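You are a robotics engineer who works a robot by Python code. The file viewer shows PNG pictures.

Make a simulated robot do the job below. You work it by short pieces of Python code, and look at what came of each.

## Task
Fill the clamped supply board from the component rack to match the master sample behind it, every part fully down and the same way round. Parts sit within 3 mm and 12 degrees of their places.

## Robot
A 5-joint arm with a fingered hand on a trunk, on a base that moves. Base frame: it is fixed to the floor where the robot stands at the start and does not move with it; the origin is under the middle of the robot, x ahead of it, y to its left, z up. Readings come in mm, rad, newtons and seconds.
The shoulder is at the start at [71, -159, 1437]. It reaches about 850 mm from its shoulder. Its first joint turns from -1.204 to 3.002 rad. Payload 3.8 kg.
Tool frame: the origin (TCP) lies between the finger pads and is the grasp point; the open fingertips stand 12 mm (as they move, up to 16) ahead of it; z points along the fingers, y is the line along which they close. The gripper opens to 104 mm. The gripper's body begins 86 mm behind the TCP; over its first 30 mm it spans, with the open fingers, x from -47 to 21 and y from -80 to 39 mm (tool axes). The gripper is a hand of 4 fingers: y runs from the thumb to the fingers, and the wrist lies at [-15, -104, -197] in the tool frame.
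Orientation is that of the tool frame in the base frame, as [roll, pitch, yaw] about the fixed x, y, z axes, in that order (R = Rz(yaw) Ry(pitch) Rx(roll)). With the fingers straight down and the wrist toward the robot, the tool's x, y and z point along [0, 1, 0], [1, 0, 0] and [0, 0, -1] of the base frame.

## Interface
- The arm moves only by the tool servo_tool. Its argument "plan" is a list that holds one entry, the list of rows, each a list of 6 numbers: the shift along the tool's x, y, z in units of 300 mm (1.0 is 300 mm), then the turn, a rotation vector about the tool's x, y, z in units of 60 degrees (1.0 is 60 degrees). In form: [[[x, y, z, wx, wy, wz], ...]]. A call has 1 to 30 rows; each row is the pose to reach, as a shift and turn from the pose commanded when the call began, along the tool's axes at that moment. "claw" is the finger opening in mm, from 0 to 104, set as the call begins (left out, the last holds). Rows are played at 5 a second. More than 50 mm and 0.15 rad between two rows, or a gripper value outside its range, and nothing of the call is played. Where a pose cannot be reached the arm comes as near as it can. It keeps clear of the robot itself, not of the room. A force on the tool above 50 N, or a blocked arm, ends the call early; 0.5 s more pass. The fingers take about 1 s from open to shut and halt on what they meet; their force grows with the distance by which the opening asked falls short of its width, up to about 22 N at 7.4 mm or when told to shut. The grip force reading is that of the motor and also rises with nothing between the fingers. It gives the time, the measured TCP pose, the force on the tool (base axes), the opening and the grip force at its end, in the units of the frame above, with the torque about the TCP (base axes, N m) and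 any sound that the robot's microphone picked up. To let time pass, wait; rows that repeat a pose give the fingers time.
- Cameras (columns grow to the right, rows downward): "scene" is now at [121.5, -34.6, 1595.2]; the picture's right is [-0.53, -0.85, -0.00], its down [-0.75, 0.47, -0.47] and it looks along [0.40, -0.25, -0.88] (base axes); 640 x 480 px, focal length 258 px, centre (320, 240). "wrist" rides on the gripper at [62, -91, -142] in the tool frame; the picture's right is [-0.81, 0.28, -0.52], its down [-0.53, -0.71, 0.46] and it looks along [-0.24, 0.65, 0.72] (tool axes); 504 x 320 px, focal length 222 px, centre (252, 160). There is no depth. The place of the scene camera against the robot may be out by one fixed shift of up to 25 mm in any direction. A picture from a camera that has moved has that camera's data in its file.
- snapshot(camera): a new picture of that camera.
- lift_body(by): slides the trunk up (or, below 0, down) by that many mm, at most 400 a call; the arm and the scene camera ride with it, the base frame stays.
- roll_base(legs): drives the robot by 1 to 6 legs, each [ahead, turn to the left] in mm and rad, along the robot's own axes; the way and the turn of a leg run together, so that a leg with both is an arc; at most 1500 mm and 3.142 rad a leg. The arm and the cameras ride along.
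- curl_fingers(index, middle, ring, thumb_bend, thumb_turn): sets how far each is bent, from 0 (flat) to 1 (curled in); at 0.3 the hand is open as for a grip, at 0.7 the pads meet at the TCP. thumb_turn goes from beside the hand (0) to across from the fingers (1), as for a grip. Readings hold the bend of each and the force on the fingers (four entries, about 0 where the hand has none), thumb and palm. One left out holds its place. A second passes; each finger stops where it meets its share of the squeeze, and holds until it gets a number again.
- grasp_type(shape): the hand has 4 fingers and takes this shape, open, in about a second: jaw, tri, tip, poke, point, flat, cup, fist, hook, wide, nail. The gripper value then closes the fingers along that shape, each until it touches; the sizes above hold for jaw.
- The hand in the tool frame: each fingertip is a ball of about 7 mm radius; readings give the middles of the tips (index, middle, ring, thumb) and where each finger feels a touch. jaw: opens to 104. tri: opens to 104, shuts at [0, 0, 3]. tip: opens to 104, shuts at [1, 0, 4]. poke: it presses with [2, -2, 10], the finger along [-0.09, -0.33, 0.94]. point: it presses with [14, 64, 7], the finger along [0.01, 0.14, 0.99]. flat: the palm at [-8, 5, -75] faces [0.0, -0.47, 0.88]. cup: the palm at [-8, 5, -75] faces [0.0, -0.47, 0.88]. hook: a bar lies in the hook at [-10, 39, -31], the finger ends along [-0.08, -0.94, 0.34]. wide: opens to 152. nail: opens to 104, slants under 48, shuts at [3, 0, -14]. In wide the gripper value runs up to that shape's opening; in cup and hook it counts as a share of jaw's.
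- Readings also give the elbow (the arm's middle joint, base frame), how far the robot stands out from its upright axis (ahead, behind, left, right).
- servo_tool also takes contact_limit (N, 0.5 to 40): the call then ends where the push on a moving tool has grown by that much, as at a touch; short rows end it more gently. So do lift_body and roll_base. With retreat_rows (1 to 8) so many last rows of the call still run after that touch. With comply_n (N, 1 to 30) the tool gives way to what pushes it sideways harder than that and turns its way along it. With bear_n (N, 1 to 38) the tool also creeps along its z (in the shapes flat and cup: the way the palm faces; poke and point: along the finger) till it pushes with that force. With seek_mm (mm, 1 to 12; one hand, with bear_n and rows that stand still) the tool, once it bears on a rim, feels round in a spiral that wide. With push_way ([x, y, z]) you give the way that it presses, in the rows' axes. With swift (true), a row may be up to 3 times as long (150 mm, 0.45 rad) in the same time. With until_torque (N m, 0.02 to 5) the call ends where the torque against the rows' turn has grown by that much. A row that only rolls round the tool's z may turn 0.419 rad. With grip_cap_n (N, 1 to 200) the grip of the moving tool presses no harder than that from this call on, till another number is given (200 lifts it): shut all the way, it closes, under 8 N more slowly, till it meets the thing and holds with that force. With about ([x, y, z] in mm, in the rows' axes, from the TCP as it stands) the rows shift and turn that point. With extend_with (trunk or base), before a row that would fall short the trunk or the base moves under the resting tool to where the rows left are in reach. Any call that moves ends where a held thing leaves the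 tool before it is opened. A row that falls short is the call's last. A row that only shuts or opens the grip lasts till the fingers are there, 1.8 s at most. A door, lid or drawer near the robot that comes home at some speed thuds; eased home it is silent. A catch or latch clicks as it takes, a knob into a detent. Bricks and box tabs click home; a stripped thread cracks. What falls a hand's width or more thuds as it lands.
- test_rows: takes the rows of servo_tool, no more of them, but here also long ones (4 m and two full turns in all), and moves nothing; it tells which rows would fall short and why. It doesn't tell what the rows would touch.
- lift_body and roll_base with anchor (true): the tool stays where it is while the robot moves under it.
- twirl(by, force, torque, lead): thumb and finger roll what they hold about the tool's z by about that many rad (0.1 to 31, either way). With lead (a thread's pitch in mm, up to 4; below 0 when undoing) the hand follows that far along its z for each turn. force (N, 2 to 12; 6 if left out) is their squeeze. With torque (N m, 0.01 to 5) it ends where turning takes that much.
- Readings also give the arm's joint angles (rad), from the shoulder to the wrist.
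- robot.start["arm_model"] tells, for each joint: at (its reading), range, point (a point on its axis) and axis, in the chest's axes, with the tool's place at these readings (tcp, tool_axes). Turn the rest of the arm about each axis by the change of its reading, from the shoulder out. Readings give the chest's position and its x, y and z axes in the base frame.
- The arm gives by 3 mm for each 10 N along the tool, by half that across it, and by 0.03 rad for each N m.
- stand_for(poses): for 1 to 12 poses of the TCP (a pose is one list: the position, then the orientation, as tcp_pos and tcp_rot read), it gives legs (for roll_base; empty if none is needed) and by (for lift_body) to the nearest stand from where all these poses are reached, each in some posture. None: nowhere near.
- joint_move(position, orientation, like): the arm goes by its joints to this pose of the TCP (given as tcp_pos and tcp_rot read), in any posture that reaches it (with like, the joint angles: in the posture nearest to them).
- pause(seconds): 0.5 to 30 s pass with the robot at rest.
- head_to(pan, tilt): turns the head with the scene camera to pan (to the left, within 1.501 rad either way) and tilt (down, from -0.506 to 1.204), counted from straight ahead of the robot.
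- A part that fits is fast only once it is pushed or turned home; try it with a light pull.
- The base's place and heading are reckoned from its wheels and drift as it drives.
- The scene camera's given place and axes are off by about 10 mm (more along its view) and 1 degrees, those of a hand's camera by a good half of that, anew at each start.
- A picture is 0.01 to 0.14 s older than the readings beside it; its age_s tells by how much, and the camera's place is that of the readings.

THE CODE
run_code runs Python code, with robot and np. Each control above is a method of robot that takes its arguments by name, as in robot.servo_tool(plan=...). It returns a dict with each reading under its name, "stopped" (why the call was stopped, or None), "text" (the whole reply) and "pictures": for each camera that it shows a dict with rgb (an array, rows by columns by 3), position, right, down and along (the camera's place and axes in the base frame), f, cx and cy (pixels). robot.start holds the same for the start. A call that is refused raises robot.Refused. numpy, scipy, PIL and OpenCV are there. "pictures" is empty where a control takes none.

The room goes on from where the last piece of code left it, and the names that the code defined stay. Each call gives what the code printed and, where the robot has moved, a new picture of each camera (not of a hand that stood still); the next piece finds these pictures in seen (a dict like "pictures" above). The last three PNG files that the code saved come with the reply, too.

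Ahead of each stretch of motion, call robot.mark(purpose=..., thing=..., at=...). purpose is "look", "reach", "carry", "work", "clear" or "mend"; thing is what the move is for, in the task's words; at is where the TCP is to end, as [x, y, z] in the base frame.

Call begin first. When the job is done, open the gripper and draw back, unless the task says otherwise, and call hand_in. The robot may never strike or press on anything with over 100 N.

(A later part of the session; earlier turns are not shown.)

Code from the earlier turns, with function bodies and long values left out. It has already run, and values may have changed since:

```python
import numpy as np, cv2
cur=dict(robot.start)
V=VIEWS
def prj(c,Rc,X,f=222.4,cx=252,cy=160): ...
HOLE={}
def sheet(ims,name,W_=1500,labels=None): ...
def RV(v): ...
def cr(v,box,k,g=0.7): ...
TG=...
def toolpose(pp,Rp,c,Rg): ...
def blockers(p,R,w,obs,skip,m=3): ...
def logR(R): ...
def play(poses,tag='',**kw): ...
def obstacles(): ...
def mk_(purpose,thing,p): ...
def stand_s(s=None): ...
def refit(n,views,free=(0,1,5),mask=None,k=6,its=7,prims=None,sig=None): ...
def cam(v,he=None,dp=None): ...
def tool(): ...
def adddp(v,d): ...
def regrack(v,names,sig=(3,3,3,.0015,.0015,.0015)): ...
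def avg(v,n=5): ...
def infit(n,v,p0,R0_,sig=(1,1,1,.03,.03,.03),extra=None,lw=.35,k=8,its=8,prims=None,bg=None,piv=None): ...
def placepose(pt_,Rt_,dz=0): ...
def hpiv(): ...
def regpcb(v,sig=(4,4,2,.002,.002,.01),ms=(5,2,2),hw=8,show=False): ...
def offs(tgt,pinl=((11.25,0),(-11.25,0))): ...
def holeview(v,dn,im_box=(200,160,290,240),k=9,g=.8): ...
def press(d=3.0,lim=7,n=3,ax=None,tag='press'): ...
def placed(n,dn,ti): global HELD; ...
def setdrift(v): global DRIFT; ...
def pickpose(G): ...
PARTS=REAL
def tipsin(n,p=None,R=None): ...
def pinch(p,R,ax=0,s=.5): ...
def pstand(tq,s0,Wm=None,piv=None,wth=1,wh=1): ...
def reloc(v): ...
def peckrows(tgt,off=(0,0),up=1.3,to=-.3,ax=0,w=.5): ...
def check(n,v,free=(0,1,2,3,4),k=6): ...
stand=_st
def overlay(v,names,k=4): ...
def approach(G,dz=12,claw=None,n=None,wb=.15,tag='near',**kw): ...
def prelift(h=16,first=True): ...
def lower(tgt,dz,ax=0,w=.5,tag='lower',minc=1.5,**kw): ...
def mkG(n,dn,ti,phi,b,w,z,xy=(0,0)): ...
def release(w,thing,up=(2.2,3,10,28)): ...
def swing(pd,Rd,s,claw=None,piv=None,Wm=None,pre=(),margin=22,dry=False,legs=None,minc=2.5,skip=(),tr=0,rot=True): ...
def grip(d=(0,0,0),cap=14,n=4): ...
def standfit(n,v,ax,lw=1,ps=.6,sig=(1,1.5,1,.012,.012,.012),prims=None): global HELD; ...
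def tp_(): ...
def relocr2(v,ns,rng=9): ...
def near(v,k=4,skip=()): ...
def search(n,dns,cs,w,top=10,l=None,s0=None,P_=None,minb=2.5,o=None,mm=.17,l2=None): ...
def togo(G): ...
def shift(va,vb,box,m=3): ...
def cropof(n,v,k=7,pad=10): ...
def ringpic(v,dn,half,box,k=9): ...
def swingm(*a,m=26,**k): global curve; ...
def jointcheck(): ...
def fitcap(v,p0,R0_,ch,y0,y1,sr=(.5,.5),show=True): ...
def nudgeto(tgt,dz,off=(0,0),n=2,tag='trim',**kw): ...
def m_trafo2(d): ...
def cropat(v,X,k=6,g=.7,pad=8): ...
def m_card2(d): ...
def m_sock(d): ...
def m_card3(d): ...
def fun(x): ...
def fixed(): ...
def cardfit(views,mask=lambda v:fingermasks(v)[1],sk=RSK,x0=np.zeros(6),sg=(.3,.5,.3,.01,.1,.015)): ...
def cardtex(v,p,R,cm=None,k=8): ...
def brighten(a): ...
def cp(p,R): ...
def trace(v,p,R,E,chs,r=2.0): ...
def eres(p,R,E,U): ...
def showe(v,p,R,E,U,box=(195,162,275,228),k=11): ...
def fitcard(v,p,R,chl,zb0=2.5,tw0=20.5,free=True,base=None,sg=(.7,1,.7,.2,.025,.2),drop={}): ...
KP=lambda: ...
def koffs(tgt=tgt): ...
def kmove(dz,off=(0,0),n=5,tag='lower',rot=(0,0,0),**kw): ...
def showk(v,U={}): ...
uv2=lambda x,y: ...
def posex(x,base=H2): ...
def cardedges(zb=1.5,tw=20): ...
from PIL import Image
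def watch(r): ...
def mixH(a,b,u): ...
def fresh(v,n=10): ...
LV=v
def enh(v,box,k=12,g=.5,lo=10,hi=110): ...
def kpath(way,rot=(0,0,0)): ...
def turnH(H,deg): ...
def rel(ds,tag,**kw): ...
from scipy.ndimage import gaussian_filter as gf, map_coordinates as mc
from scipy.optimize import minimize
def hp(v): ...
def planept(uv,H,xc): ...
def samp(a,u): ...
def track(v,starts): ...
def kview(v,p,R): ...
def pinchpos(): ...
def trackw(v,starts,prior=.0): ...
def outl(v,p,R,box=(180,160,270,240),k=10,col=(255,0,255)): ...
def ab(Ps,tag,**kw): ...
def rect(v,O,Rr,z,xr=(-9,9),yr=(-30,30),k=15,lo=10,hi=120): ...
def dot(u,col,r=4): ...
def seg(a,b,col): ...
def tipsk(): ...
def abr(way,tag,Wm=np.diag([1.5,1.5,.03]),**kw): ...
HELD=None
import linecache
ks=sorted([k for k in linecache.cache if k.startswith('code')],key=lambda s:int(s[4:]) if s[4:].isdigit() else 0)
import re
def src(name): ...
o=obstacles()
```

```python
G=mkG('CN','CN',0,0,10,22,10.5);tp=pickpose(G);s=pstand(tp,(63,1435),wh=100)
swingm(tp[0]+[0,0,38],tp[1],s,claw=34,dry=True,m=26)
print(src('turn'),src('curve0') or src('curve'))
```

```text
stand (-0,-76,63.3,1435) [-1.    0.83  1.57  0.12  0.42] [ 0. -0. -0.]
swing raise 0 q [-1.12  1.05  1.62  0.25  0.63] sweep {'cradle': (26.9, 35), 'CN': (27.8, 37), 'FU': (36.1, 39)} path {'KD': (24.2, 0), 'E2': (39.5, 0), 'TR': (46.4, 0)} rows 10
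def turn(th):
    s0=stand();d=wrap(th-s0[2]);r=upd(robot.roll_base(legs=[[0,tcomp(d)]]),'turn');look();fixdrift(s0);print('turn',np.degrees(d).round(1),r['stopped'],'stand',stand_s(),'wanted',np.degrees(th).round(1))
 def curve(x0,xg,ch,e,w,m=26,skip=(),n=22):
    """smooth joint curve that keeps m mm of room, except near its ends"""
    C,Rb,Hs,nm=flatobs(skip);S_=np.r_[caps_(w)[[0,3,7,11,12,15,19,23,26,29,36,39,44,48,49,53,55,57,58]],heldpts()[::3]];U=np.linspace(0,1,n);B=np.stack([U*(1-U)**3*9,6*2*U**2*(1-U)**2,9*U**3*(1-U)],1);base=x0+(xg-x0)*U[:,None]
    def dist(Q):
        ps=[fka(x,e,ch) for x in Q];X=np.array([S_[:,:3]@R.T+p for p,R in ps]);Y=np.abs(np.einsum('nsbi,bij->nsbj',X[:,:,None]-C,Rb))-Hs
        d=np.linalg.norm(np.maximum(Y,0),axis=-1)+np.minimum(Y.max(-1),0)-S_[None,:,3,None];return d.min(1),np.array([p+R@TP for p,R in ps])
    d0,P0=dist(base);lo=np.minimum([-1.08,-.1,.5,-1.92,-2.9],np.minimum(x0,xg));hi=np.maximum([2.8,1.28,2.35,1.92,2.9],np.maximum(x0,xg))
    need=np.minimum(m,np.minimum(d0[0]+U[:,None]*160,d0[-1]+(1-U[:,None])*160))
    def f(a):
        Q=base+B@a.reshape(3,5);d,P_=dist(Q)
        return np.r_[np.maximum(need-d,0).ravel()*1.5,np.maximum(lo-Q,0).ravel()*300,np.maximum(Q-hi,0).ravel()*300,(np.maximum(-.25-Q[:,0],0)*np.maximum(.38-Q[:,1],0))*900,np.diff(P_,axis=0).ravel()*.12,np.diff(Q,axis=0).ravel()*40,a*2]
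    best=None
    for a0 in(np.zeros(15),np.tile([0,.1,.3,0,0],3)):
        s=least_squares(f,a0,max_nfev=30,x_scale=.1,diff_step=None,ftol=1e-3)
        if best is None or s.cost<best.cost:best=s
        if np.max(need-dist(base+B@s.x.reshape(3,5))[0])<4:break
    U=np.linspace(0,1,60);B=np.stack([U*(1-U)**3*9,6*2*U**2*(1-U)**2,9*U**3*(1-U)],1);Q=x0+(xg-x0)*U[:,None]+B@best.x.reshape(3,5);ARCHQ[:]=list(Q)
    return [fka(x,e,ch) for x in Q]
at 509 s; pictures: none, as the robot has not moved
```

```python
mk_('reach','connector',tp[0])
swingm(tp[0]+[0,0,38],tp[1],s,claw=34,m=26)
v=V['CNh']=avg(LV,6);print(near(v));relocr2(v,near(v))
sheet(overlay(v,['CN','FU'],7),'a.png');print(togo(G));jointcheck()
```

```text
swing raise 0 q [-1.12  1.05  1.62  0.25  0.63] sweep {'cradle': (26.9, 35), 'CN': (27.8, 37), 'FU': (36.1, 39)} path {'KD': (24.2, 0), 'E2': (39.5, 0), 'TR': (46.4, 0)} rows 10
nudge ['5/4', '0/4']
[swing] t 511.9 rows 10 stop None tcp [  93.7 -507.   878.1] err [0.2 0.5 0.5] [-0.2 -0.4 -0.2] F [0.6, 0.1, -0.7] w 33.8 g 0.0 h 1436.7 {"joints allow a turn about the tool's z of": [0.0, 0.0]}
turn 68.8 None stand (1,-77,61.9,1435) wanted 63.3
[]
coarse 11.2 [ 1.  -2.5] -0.2
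drift [0.4 0.1] 0.74 stand (3,-78,61.7,1435)
reg [ 0.25  1.29 -0.42] [-1.62 -0.94 -2.5 ] rms 35.6 {'h2a': [0.1, 0.3], 'h7a': [0.2, 0.0], 'h7b': [0.3, 0.1], 'h9a': [-0.2, -0.2], 'h9b': [-0.2, -0.3], 'h9c': [-0.2, -0.2], 'hAa': [0.1, 0.0], 'hAb': [0.0, 0.1], 'hAc': [0.1, 0.1]}
drift [1.3 2.3] 0.6 stand (4,-76,61.6,1435)
[  0.68  10.44 -36.55]
[-1.12  1.04  1.62  0.25  0.63] fk-tool [ 1.7 -2.2  0.3] [ 0.  -0.   0.1] [1.6, -78.6, 1435.3] [-887.0, 53.0] (array([-1.12,  1.04,  1.63,  0.24,  0.63]), 0.0035521640809110452)
at 515 s; pictures: scene, wrist, a.png
```

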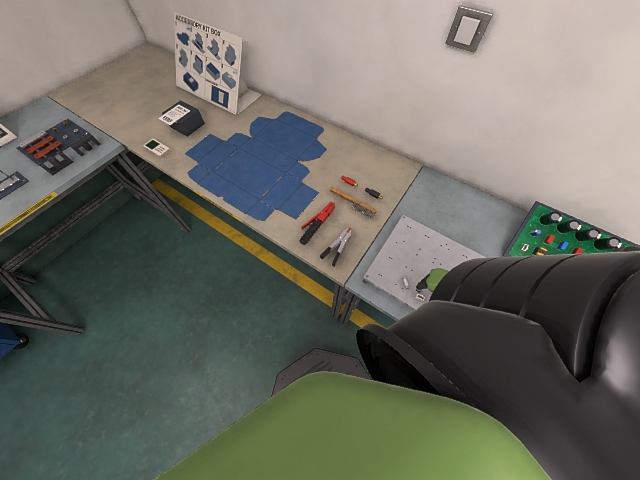

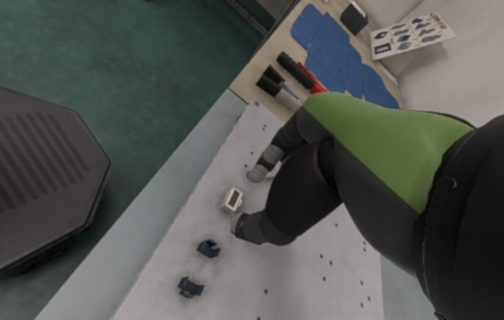

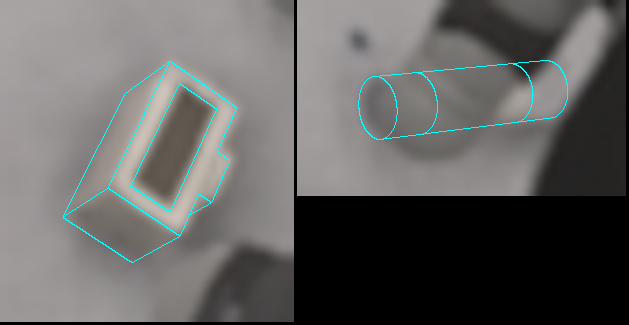

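```python
regrack(v,['CN'],sig=(2,2,1,.003,.003,.004));setdrift(v)
approach(G,dz=2,n=5,wb=.3)
v=V['CNd']=avg(LV,6);regrack(v,['CN'],sig=(2,2,1,.003,.003,.004));setdrift(v);print(togo(G));tipsin('CN')
p,R,ims=refit('CN',[v],free=(0,1),k=8);sheet(ims+[cr(v,(200,150,290,250),6,.8)],'a.png')
```

```text
reg [-0.16 -0.25 -0.14] [ 0.17 -0.73  0.75] rms 6.1 {'h2a': [-0.0, 0.4], 'h7a': [0.1, 0.1], 'h7b': [0.1, 0.1], 'h9a': [-0.2, -0.2], 'h9b': [-0.2, -0.2], 'h9c': [-0.2, -0.1], 'hAa': [0.1, 0.0], 'hAb': [0.1, 0.1], 'hAc': [0.1, 0.1]}
drift [0.9 1.8] 0.64 stand (3,-77,61.6,1435)
left over [-0.1 -1.5  0.1] {'CN': (4.8, 3), 'rack': (5.0, 4), 'cradle': (9.6, 4)}
[near] t 516.4 rows 5 stop None tcp [ 434.3 -144.1  841.5] err [-0.7  0.9 -0.6] [ 0.4  0.1 -0.1] F [-0.9, 0.5, 0.5] w 33.8 g 0.1 h 1435.3 {"joints allow a turn about the tool's z of": [0.0, 0.0]}
reg [-0.48  0.16 -0.52] [-2.61 -3.68 -2.1 ] rms 5.6 {'h2a': [-0.1, 0.3], 'h9a': [-0.2, -0.2], 'h9b': [-0.2, -0.2], 'h9c': [-0.2, -0.2], 'hAa': [0.2, 0.0], 'hAb': [0.1, 0.0], 'hAc': [0.2, 0.1]}
drift [0.5 2.9] 0.54 stand (3,-76,61.5,1435)
[ 0.73 -0.81 -0.99]
tips in part [[24.6, 0.2, 11.4], [-24.1, 0.3, 11.9]] above rack [np.float64(11.4), np.float64(11.9)] [0.1, 0.1, 0.0, 0.0, 0.0, 0.0]
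CN refit [0.11 0.06] sd [0.04 0.07] rms 4.8
at 516 s; pictures: scene, wrist, a.png
```

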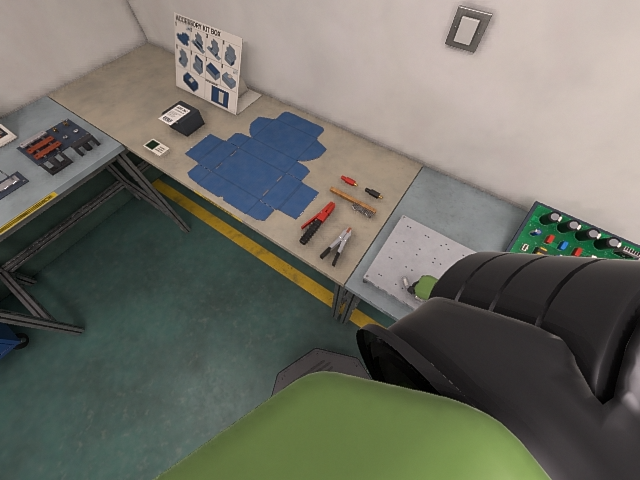

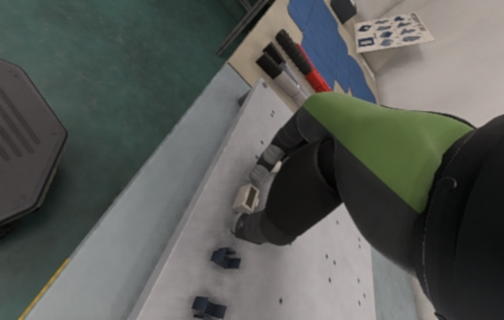

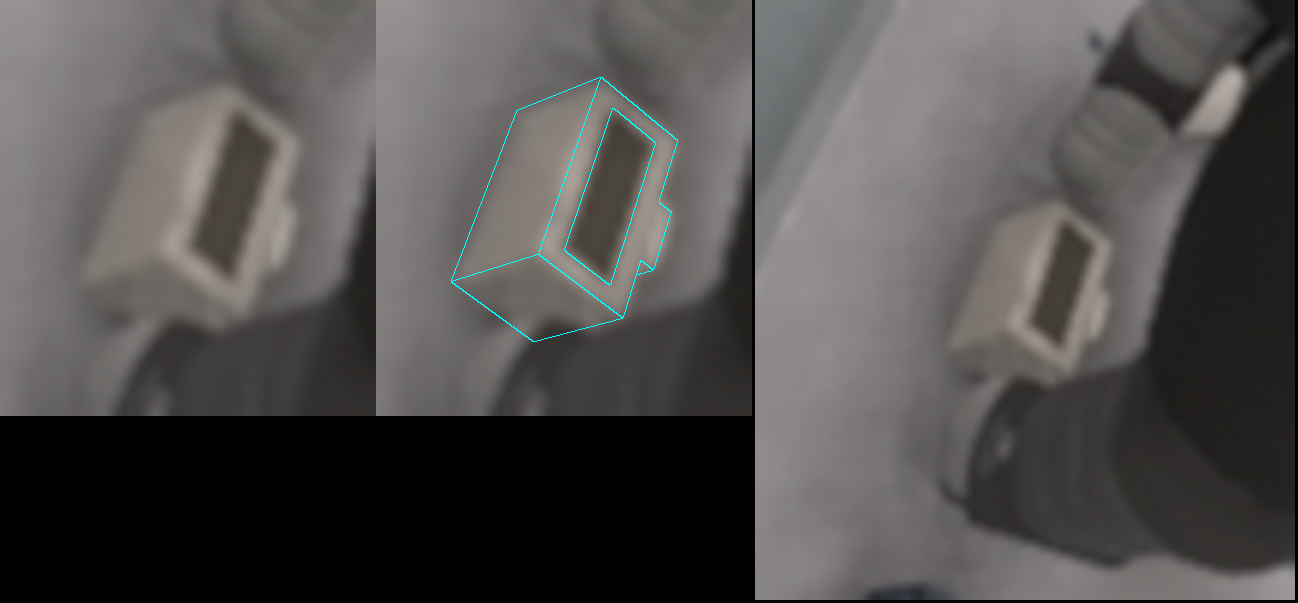

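```python
grip(d=(.2,-.2,-.6),n=6)
v=V['CNg']=avg(LV,6);regrack(v,[],sig=(1.5,1.5,.7,.002,.002,.003));setdrift(v);tipsin('CN')
im=standfit('CN',v,0,sig=(1.5,1.5,1,.012,.012,.02))
print(tp_());sheet([im],'a.png')
tgt=TG['CN'][0];tq=placepose(*tgt,3);PL=((6,0),(-6,0))
s=pstand(tq,(20,stand()[3]),piv=hpiv(),wh=100)
th=placepose(*tgt,30)
swing(th[0],th[1],s,piv=hpiv(),pre=prelift(18),dry=True)
```

```text
[close] t 518.1 rows 6 stop None tcp [ 433.9 -145.3  842.3] err [-0.8 -0.6  1.7] [ 0.2  0.4 -0. ] F [-0.9, 0.2, -0.5] w 19.1 g 14.6 h 1435.3 {'mean force': [0.21, 0.1, -0.11], 'touch': [[1.3, 11.5, 4.4], None, None, [0.2, -9.8, 2.7]], "joints allow a turn about the tool's z of": [0.0, 0.0]}
[11.7, 0.0, 0.0, 0.0, 11.7, 0.0] [[1.7, 16.1, 3.6], [0.5, -15.3, 2.1]]
reg [ 0.72  0.69 -0.54] [-3.42 -1.32 -1.05] rms 31.7 {'h2a': [0.0, 0.2], 'h7a': [0.2, 0.0], 'h9a': [-0.1, -0.2], 'h9b': [-0.1, -0.2], 'h9c': [-0.1, -0.2], 'hAa': [0.1, 0.1], 'hAb': [0.0, 0.0], 'hAc': [0.1, 0.1]}
drift [1.3 3.3] 0.51 stand (3,-76,61.5,1435)
tips in part [[16.8, 1.3, 11.7], [-14.6, 0.6, 13.2]] above rack [np.float64(11.7), np.float64(13.2)] [11.7, 0.0, 0.0, 0.0, 11.7, 0.0]
CN infit [-0.48  1.39 -0.04  0.75 -1.01 -1.15] sd [0.12 0.22 0.27 0.63 0.5  0.55] rms 5.2
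height, pinch [ 0.28 -0.27]
tips in part [[15.5, 1.5, 11.9], [-16.0, 1.3, 12.9]] above rack [np.float64(11.7), np.float64(13.2)] [11.7, 0.0, 0.0, 0.0, 11.7, 0.0]
[array([15.6,  1.5, 11.9]), array([-15.9,   1.3,  12.9])]
stand (3,-76,14.1,1435) [-0.39  0.6   1.46 -0.56  0.68] [0. 0. 0.]
swing raise 30 q [-0.52  0.74  1.69 -0.67  0.84] sweep {'rack': (28.7, 0), 'rsock': (30.7, 21), 'KD': (40.6, 39)} path {'rack': (18.9, 0), 'FU': (26.2, 0), 'cradle': (30.4, 0)} rows 10
at 518 s; pictures: scene, wrist, a.png
```

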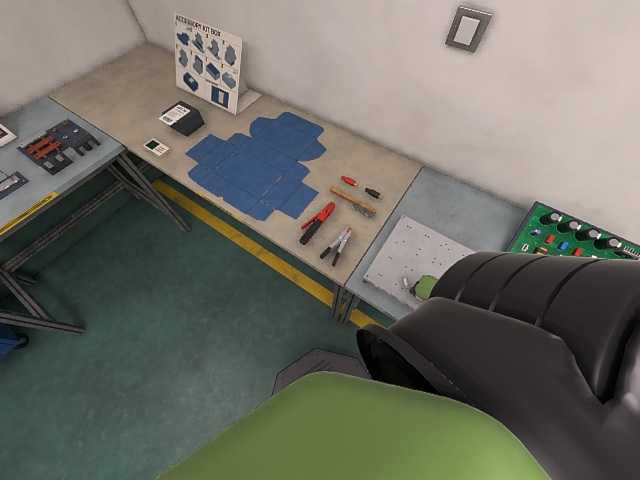

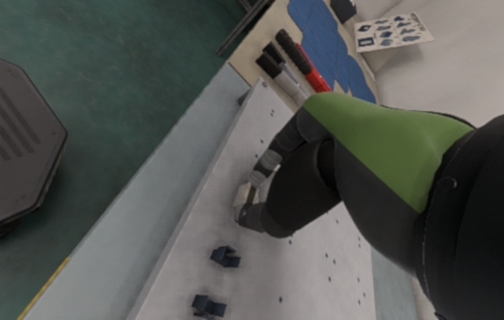

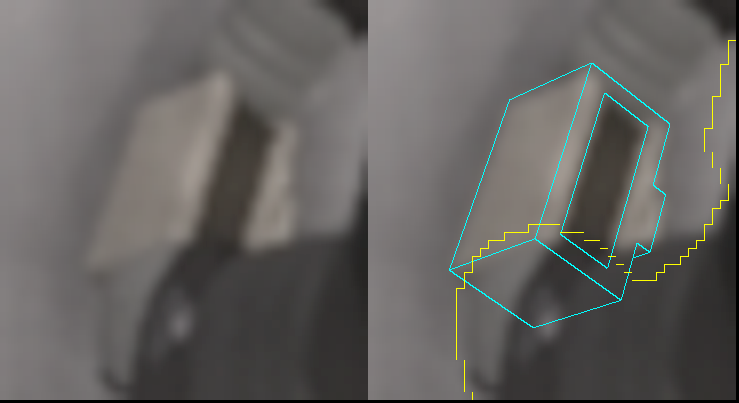

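```python
mk_('carry','connector',placepose(*tgt,0)[0])
swing(th[0],th[1],s,piv=hpiv(),pre=prelift(18))
v=V['CNv']=avg(LV,8);reloc(v);offs(tgt,PL);print(cur['finger forces'],cur['fingertips'][0],cur['fingertips'][3],shift(V['CNg'],v,(236,182,262,204),3))
p,R,im=infit('CN',v,HELD['p'],HELD['R'],sig=(.6,.6,.6,.02,.03,.02),lw=1,extra=lambda p,R:pinch(p,R,0,.6))
sheet([im,holeview(v,'CN',(185,165,285,265),7)],'a.png')
```

```text
swing raise 30 q [-0.52  0.74  1.69 -0.67  0.84] sweep {'rack': (28.7, 0), 'rsock': (30.7, 21), 'KD': (40.6, 39)} path {'rack': (18.9, 0), 'FU': (26.2, 0), 'cradle': (30.4, 0)} rows 10
nudge ['0/3', '0/5']
[swing] t 520.4 rows 10 stop None tcp [553.4  -6.6 876.3] err [-2.5  1.5  1.2] [-0.3 -0.1  0.2] F [0.1, 0.1, -0.2] w 19.4 g 13.6 h 1435.3 {'touch': [[0.2, 10.8, 2.9], None, None, [-0.9, -10.9, 3.4]], "joints allow a turn about the tool's z of": [0.0, 0.0]}
turn -47.4 None stand (4,-76,13.4,1435) wanted 14.1
regpcb [ 0.09 -1.47 -0.43] [-0.1  0.1  1.3] n 32 res 0.05
drift [1.3 1.2] -0.2 stand (3,-78,13.6,1435)
leads vs holes (part axes) [[-5.58, -4.79, 55.38], [-5.58, -4.9, 55.03]] tilt/yaw [-0.  -1.6  0.5]
[13.0, 0.0, 0.0, 0.0, 13.0, 0.0] [1.6, 16.1, 2.9] [0.1, -14.8, 2.5] (array([0.93, 0.18]), 0.66)
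CN infit [-0.61 -0.05 -0.18  0.23 -1.35  0.24] sd [0.13 0.23 0.28 0.86 0.64 0.51] rms 5.7
at 523 s; pictures: scene, wrist, a.png
```

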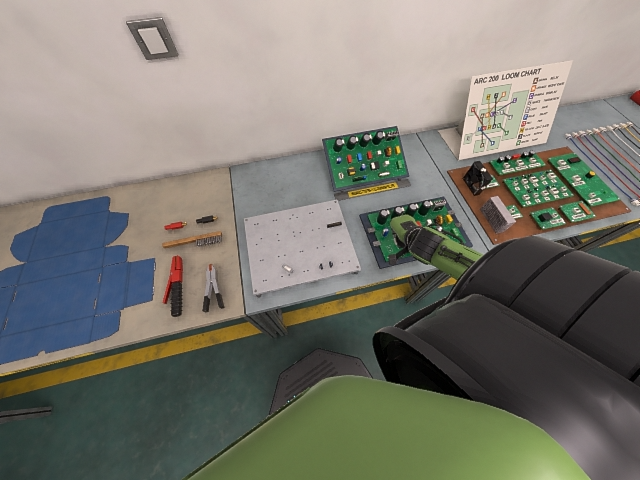

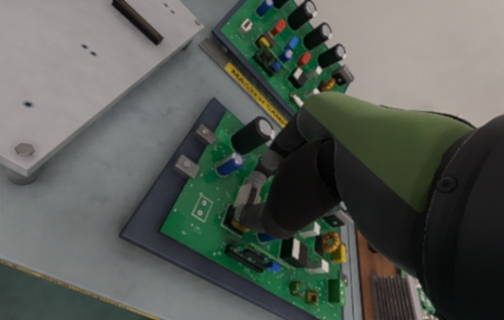

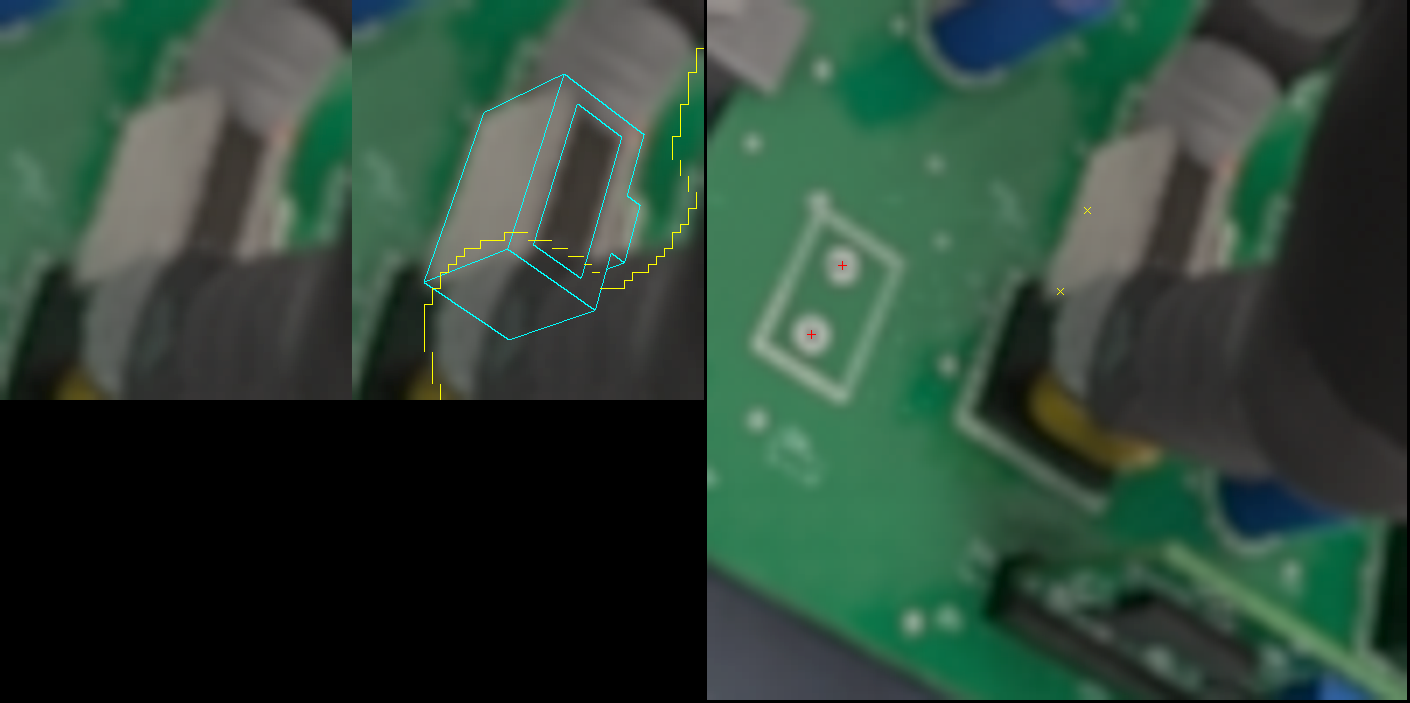

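```python
HELD.update(p=p,R=R)
lower(tgt,8.5,ax=0,w=.8)
v=V['CNp']=avg(LV,8);d=regpcb(v);setdrift(v);offs(tgt,PL);print(shift(V['CNv'],v,(236,182,262,204),3),cur['fingertips'][0],cur['fingertips'][3])
p,R,im=infit('CN',v,HELD['p'],HELD['R'],sig=(.6,.6,.6,.02,.03,.02),lw=1,extra=lambda p,R:pinch(p,R,0,.6))
sheet([im,ringpic(v,'CN',(11.4,6.4),(205,165,285,245))],'a.png')
```

```text
residual turn [-0.9 -0.7 -0.1]
{'pcb': (3.4, 4), 'table': (13.4, 4), 'clampL2': (16.8, 4)}
[lower] t 524.5 rows 5 stop None tcp [ 426.  -435.9  823.7] err [-1.8 -0.2  0.2] [-0.1  0.   0.1] F [0.6, 0.0, -0.1] w 19.6 g 14.5 h 1434.9 {'touch': [[-0.6, 12.6, 2.8], None, None, [-0.1, -10.2, 1.9]], "joints allow a turn about the tool's z of": [0.0, 0.0]}
regpcb: too few 2
drift [-0.   0.5] -0.16 stand (-1,-77,13.7,1435)
leads vs holes (part axes) [[-1.81, -0.34, 3.75], [-1.8, -0.34, 3.61]] tilt/yaw [-0.9 -0.6  0. ]
(array([0.01, 0.2 ]), 0.78) [1.6, 16.1, 2.9] [0.1, -14.8, 2.5]
CN infit [-0.2   0.22  0.23  0.15  0.09  0.73] sd [0.14 0.23 0.28 0.93 0.69 0.58] rms 5.7
at 524 s; pictures: scene, wrist, a.png
```

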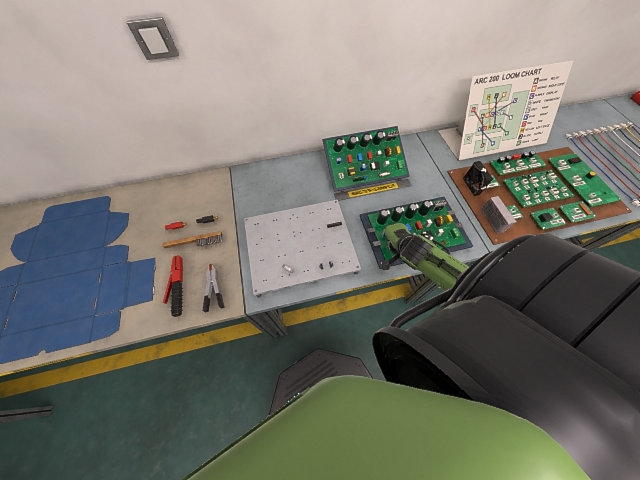

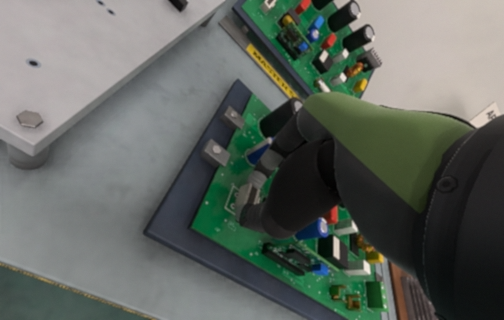

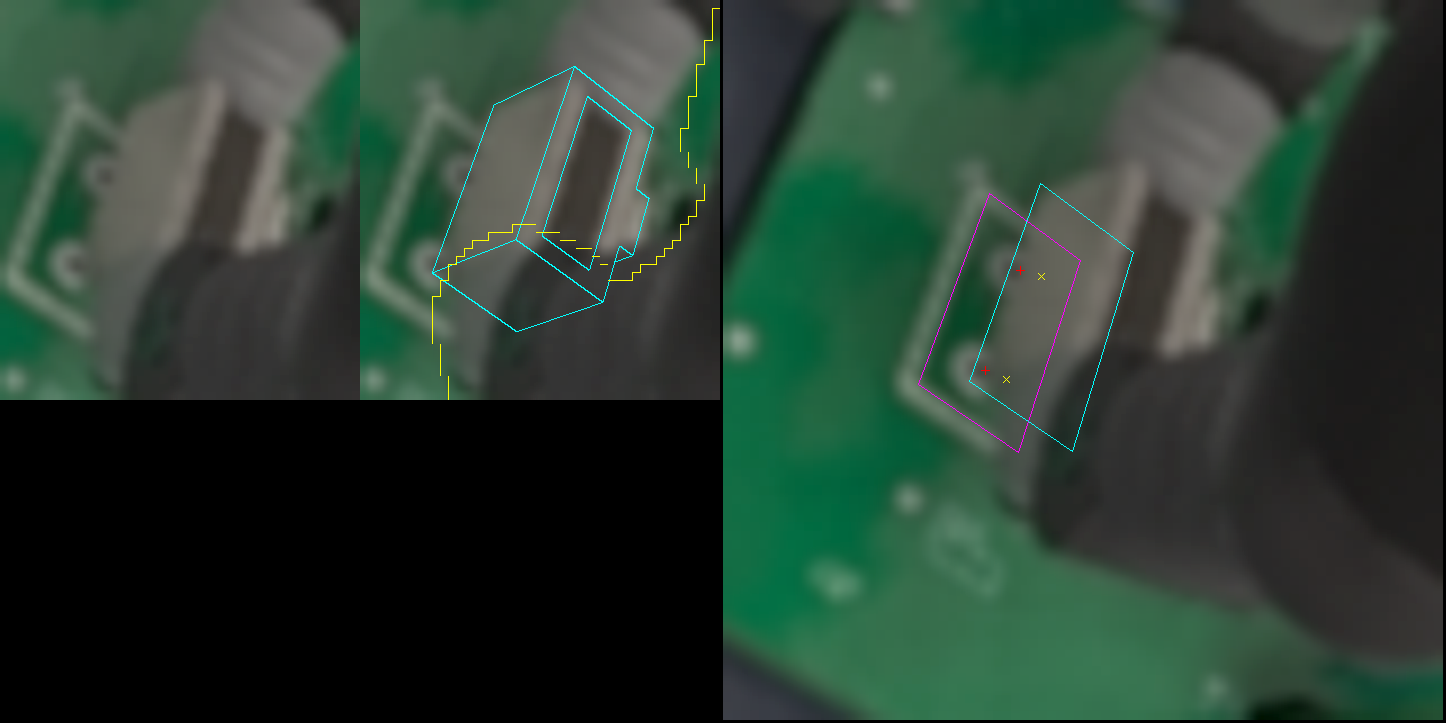

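```python
def rectg(v,O,Rr,xr,yr,k=5,z=0):
    c,Rc=cam(v);xs=np.arange(xr[1],xr[0],-1/k);ys=np.arange(yr[1],yr[0],-1/k);Y,X=np.meshgrid(ys,xs)
    P=np.c_[X.ravel(),Y.ravel(),np.full(X.size,z)]@Rr.T+O;u=prj(c,Rc,P).astype(np.float32)-.5
    I=v['rgb'].astype(np.float32);g=np.log(I[...,0]*.7+I[...,2]*.3+15);g=gf(g,.5)-gf(g,2.5)
    return cv2.remap(g,u[:,0].reshape(X.shape),u[:,1].reshape(X.shape),cv2.INTER_CUBIC),X,Y
def locreg(v,refs,O,Rr,mf,xr=(-45,30),yr=(-25,25),k=5):
    A,X,Y=rectg(v,O,Rr,xr,yr,k);m=mf(X,Y);out=[]
    for rk in refs:
        B,_,_=rectg(V[rk],O,Rr,xr,yr,k);I,J=np.nonzero(m)
        f=lambda d:-np.corrcoef(mc(A,[I-d[0]*k,J-d[1]*k],order=1),B[I,J])[0,1]
        g=[(f((a,b)),a,b) for a in np.arange(-3,3.1,.5) for b in np.arange(-3,3.1,.5)];o=minimize(f,min(g)[1:],method='Nelder-Mead');out.append(o.x);print(rk,o.x.round(2),round(-o.fun,2))
    return np.array(out),A,m
v=V['CNp']
mf=lambda X,Y:((np.abs(X)<15)&(Y>2)&(Y<10))|((X<-10.5)&(X>-15)&(Y>-2)&(Y<10))|((X<-18)&(X>-30)&(Y>-5)&(Y<12))|((X>12)&(X<26)&(Y>6)&(Y<18))
D,A,m=locreg(v,['CNv','KDc','KDq5','KDp1','b2'],tgt[0],tgt[1],mf)
B,_,_=rectg(V['CNv'],tgt[0],tgt[1],(-45,30),(-25,25))
sh=lambda a:cv2.resize(np.clip(a*400+128,0,255).astype(np.uint8),None,fx=2,fy=2)
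Image.fromarray(np.hstack([sh(A),sh(A*m),sh(B)])).save('a.png');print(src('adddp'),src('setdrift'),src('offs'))
```

```text
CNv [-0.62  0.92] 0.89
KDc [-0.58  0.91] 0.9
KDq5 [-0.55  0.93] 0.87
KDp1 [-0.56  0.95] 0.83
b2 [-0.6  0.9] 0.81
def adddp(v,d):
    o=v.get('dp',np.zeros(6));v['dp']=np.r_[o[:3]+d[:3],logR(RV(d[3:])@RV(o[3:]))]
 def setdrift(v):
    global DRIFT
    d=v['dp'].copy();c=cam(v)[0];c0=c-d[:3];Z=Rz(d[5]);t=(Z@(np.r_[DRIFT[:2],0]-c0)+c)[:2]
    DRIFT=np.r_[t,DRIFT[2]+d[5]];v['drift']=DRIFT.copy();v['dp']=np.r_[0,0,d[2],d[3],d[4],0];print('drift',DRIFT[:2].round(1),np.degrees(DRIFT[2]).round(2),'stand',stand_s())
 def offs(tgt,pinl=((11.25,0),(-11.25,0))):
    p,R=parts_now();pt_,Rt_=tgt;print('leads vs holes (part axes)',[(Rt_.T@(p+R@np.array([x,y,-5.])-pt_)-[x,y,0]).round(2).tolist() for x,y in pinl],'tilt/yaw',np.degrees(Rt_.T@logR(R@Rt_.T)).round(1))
at 524 s; pictures: a.png
```

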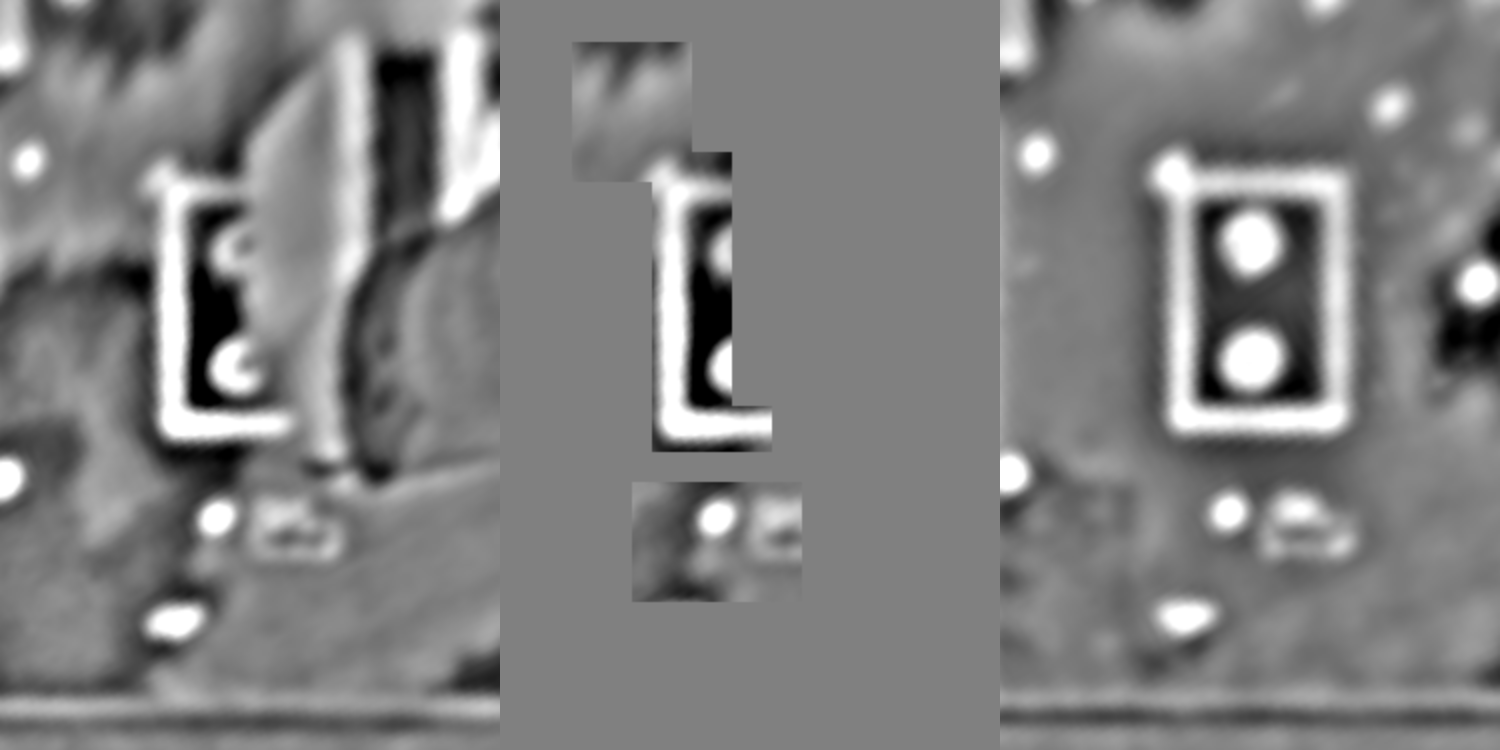

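```python
dm=D.mean(0);adddp(v,np.r_[tgt[1]@np.r_[-dm,0],0,0,0]);setdrift(v)
HELD.update(p=(HELD['p']+p)/2,R=RV(logR(R@HELD['R'].T)/2)@HELD['R']);offs(tgt,PL)
r=play(peckrows(tgt,(-.2,-.15),up=1.7,ax=0,w=.8),'peck',contact_limit=2.5)
v=V['CNs']=avg(LV,8);D,A,m=locreg(v,['CNv','KDc'],tgt[0],tgt[1],lambda X,Y:((np.abs(X)<15)&(Y>6.5)&(Y<11))|((X<-18)&(X>-34)&(Y>-2)&(Y<12))|((X>12)&(X<26)&(Y>6)&(Y<25)))
adddp(v,np.r_[tgt[1]@np.r_[-D.mean(0),0],0,0,0]);setdrift(v);offs(tgt,PL);print(r.get('heard'),cur['contact_force'],cur['finger forces'],shift(V['CNp'],v,(236,182,262,204),3))
sheet([ringpic(v,'CN',(11.4,6.4),(205,165,285,245))],'a.png')
```

```text
drift [ 0.5 -0.4] -0.16 stand (-0,-78,13.7,1435)
leads vs holes (part axes) [[-1.12, -1.41, 3.65], [-1.12, -1.34, 3.52]] tilt/yaw [-0.9 -0.6 -0.4]
residual turn [-0.8 -0.6 -0.1]
[peck] t 525.8 rows 5 stop None tcp [ 428.5 -435.7  816.5] err [1.  0.1 1.7] [-0.   0.1 -0.1] F [0.7, -0.8, 1.5] w 19.5 g 14.2 h 1434.9 {'touch': [[-0.4, 11.6, 3.6], None, None, [0.0, -10.3, 1.4]], "joints allow a turn about the tool's z of": [0.0, 0.0]}
CNv [ 0.25 -1.48] 0.72
KDc [ 0.28 -1.4 ] 0.69
drift [-0.   1.1] -0.23 stand (-1,-76,13.6,1435)
leads vs holes (part axes) [[0.5, 1.4, -3.55], [0.5, 1.46, -3.66]] tilt/yaw [-0.8 -0.5 -0.3]
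None [0.7, -0.8, 1.5] [12.6, 0.0, 0.0, 0.1, 12.8, 0.0] (array([-0.33, -0.04]), 0.78)
at 526 s; pictures: scene, wrist, a.png
```

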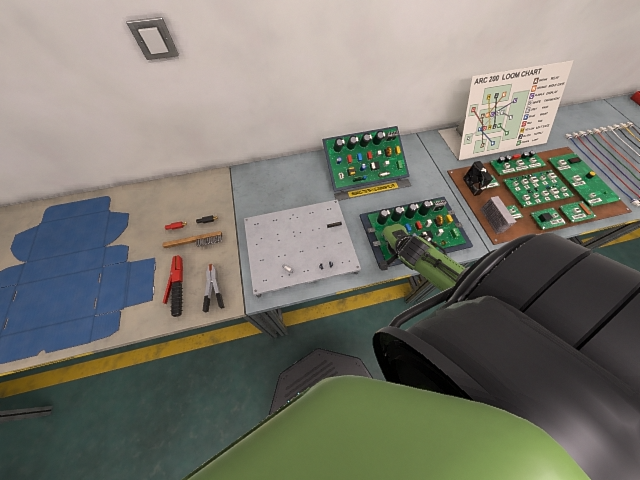

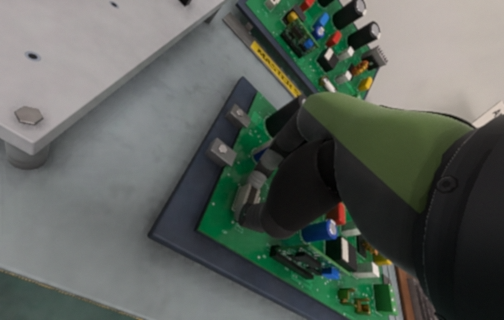

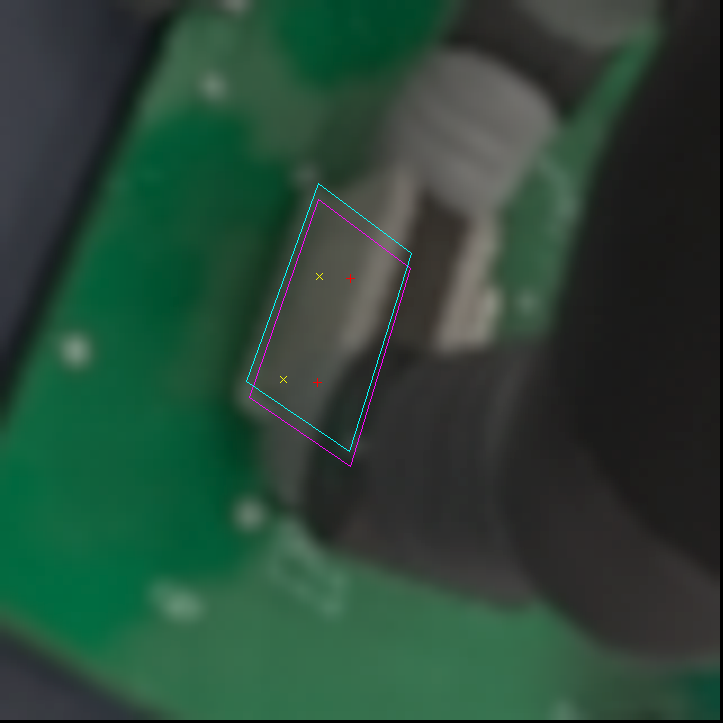

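```python
mk_('work','connector',tool()[0]-[0,0,1])
z0=tool()[0][2]
r=press(6,8,n=4);print(r.get('heard'));cur.pop('heard',None)
v=V['CNs2']=avg(LV,8);print(regpcb(v,hw=6));offs(tgt,PL);print(z0,tool()[0][2],cur['contact_force'],cur['finger forces'],cur['fingertips'][0],cur['fingertips'][3],shift(V['CNs'],v,(236,182,262,204),3))
pt,Rt=tool();o=obstacles()
for w_ in(28,30,32):print(w_,blockers(pt,Rt,w_,o,('CN',),10))
sheet([ringpic(v,'CN',(11.4,6.4),(205,165,285,245))],'a.png')
```

```text
[press] t 527.3 rows 4 stop stopped in row 4: the force on the tool changed by as much as was asked; the commanded pose now lies on the row's line, as far along as the tool got tcp [ 427.9 -434.9  815.1] err [-0.5 -0.7  4.6] [-0.1 -0.  -0.1] F [0.8, -3.0, 3.1] w 20.0 g 13.9 h 1433.9 {'touch': [[0.1, 12.4, 3.1], None, None, [0.7, -9.5, 2.4]], "joints allow a turn about the tool's z of": [0.0, 0.0], 'stopped in row 4': "the force on the tool changed by as much as was asked; the commanded pose now lies on the row's line, as far along as the tool got"}
None
regpcb: too few 2
None
leads vs holes (part axes) [[0.04, 0.63, -4.99], [0.04, 0.7, -5.09]] tilt/yaw [-0.8 -0.5 -0.3]
816.5237933718327 815.0877317752179 [0.8, -3.0, 3.1] [13.2, 0.0, 0.0, 0.0, 12.8, 0.1] [-0.4, 15.4, 2.2] [0.1, -14.8, 2.5] (array([ 0.86, -0.27]), 0.95)
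28 {'pcb': 3}
30 {'pcb': 3}
32 {'pcb': 3}
at 527 s; pictures: scene, wrist, a.png
```

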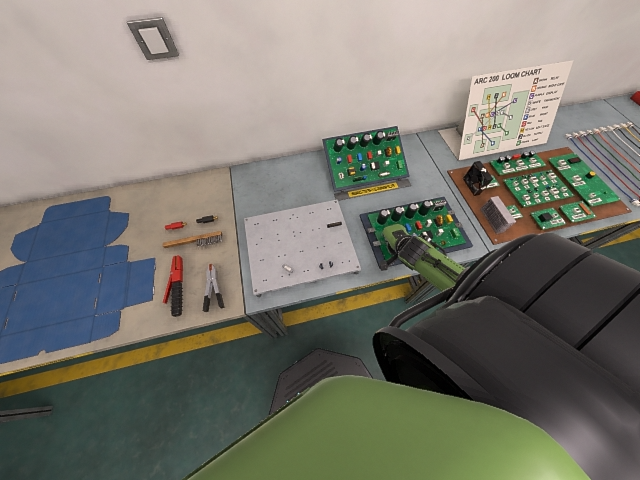

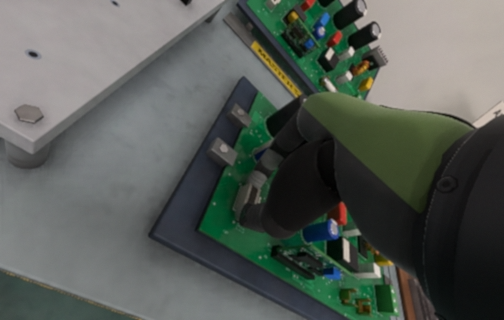

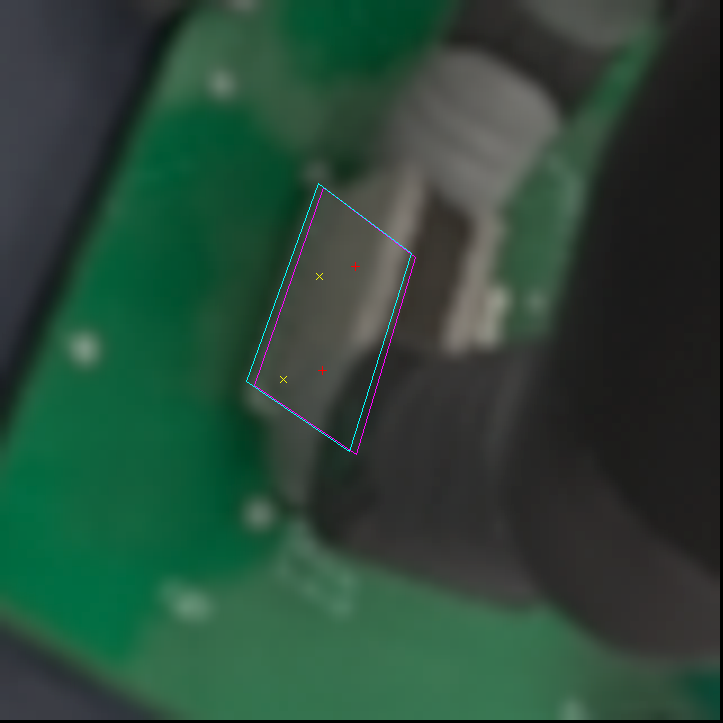

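```python
placed('CN','CN',0)
release(31,'connector',up=(1.5,2.5,10,28))
v=V['CNc']=avg(LV,10);print(regpcb(v,hw=6,ms=(4,3,2)));ims=check('CN',v);setdrift(v);sheet(ims+[cr(v,(180,160,280,250),8,.7)],'a.png');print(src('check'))
```

```text
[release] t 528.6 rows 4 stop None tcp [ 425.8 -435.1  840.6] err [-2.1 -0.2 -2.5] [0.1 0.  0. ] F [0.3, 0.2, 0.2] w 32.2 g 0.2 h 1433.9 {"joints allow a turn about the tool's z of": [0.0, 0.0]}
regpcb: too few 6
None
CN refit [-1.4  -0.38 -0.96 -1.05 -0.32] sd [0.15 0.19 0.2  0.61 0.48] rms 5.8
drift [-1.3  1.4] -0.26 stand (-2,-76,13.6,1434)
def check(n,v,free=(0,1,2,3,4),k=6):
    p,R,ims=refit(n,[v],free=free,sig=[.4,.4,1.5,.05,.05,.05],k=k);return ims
at 529 s; pictures: scene, wrist, a.png
```

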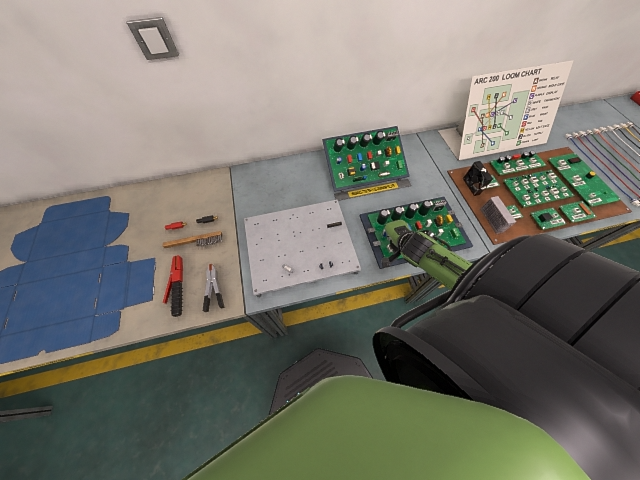

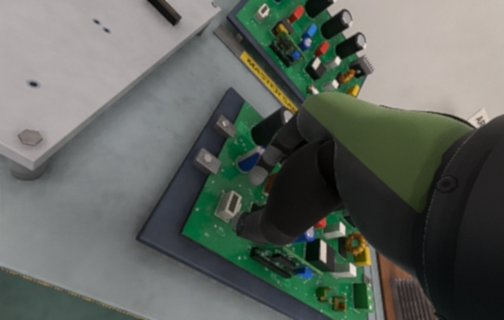

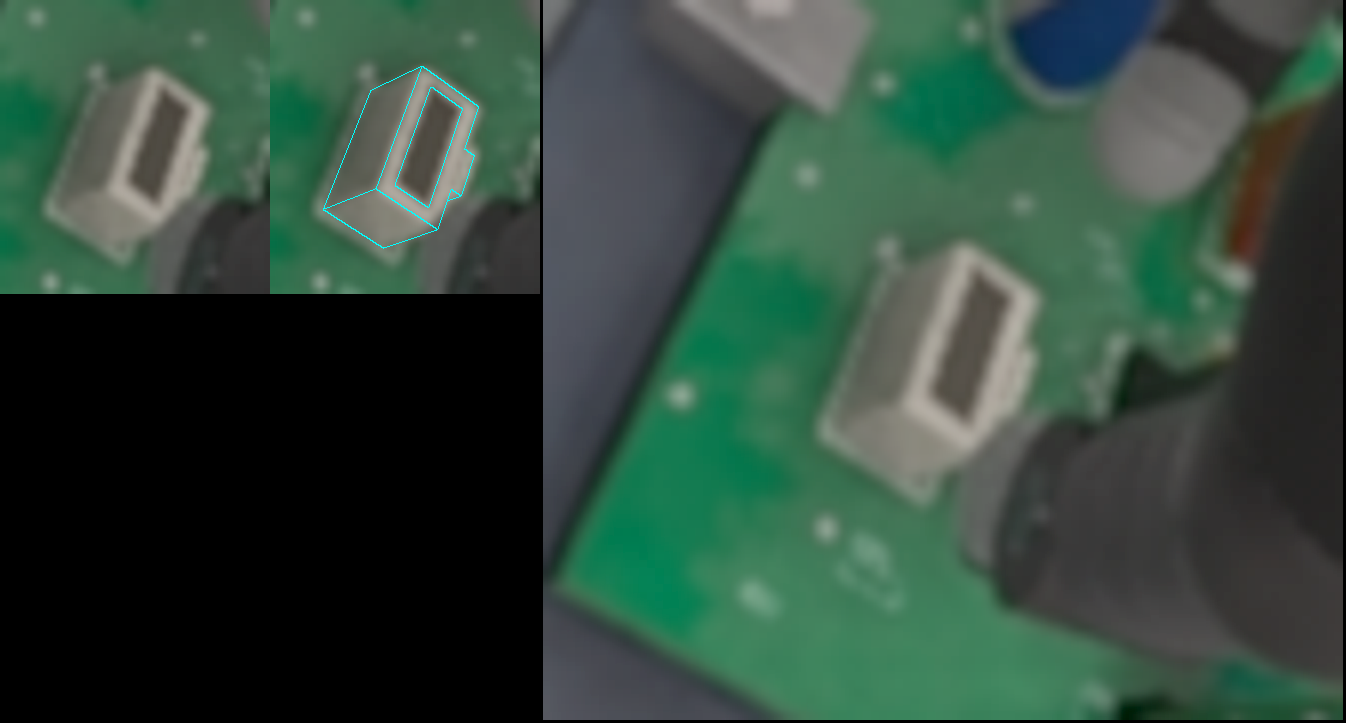

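```python
PARTS['CN'].update(p=TG['CN'][0][0].copy(),R=TG['CN'][0][1].copy())
D,A,m=locreg(v,['CNv','KDc','KDq5'],tgt[0],tgt[1],lambda X,Y:((np.abs(X)<30)&(Y>10)&(Y<24))|((X<-15)&(X>-36)&(Y>-8)&(Y<20))|((X>15)&(X<30)&(Y>-8)&(Y<24)))
adddp(v,np.r_[tgt[1]@np.r_[-D.mean(0),0],0,0,0]);setdrift(v);ims=check('CN',v)
PARTS['CN'].update(p=TG['CN'][0][0].copy(),R=TG['CN'][0][1].copy())
sheet(overlay(v,['CN'],9),'a.png')
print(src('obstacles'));o=obstacles();print({k:len(o[k]) if hasattr(o[k],'__len__') else 1 for k in o})
```

```text
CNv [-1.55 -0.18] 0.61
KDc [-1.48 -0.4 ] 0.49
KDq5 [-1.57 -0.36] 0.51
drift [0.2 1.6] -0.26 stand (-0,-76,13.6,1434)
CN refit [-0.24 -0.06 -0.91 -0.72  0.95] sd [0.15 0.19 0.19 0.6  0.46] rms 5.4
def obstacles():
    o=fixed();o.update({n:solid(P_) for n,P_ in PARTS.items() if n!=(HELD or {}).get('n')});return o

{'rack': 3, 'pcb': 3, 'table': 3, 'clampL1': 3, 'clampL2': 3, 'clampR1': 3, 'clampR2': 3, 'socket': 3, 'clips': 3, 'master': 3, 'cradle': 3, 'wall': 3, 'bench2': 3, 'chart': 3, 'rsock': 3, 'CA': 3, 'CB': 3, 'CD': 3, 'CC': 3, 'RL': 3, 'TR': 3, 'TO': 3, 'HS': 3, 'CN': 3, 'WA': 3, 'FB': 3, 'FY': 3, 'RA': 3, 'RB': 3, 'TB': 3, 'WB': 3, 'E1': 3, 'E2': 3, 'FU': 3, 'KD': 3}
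at 529 s; pictures: a.png
```

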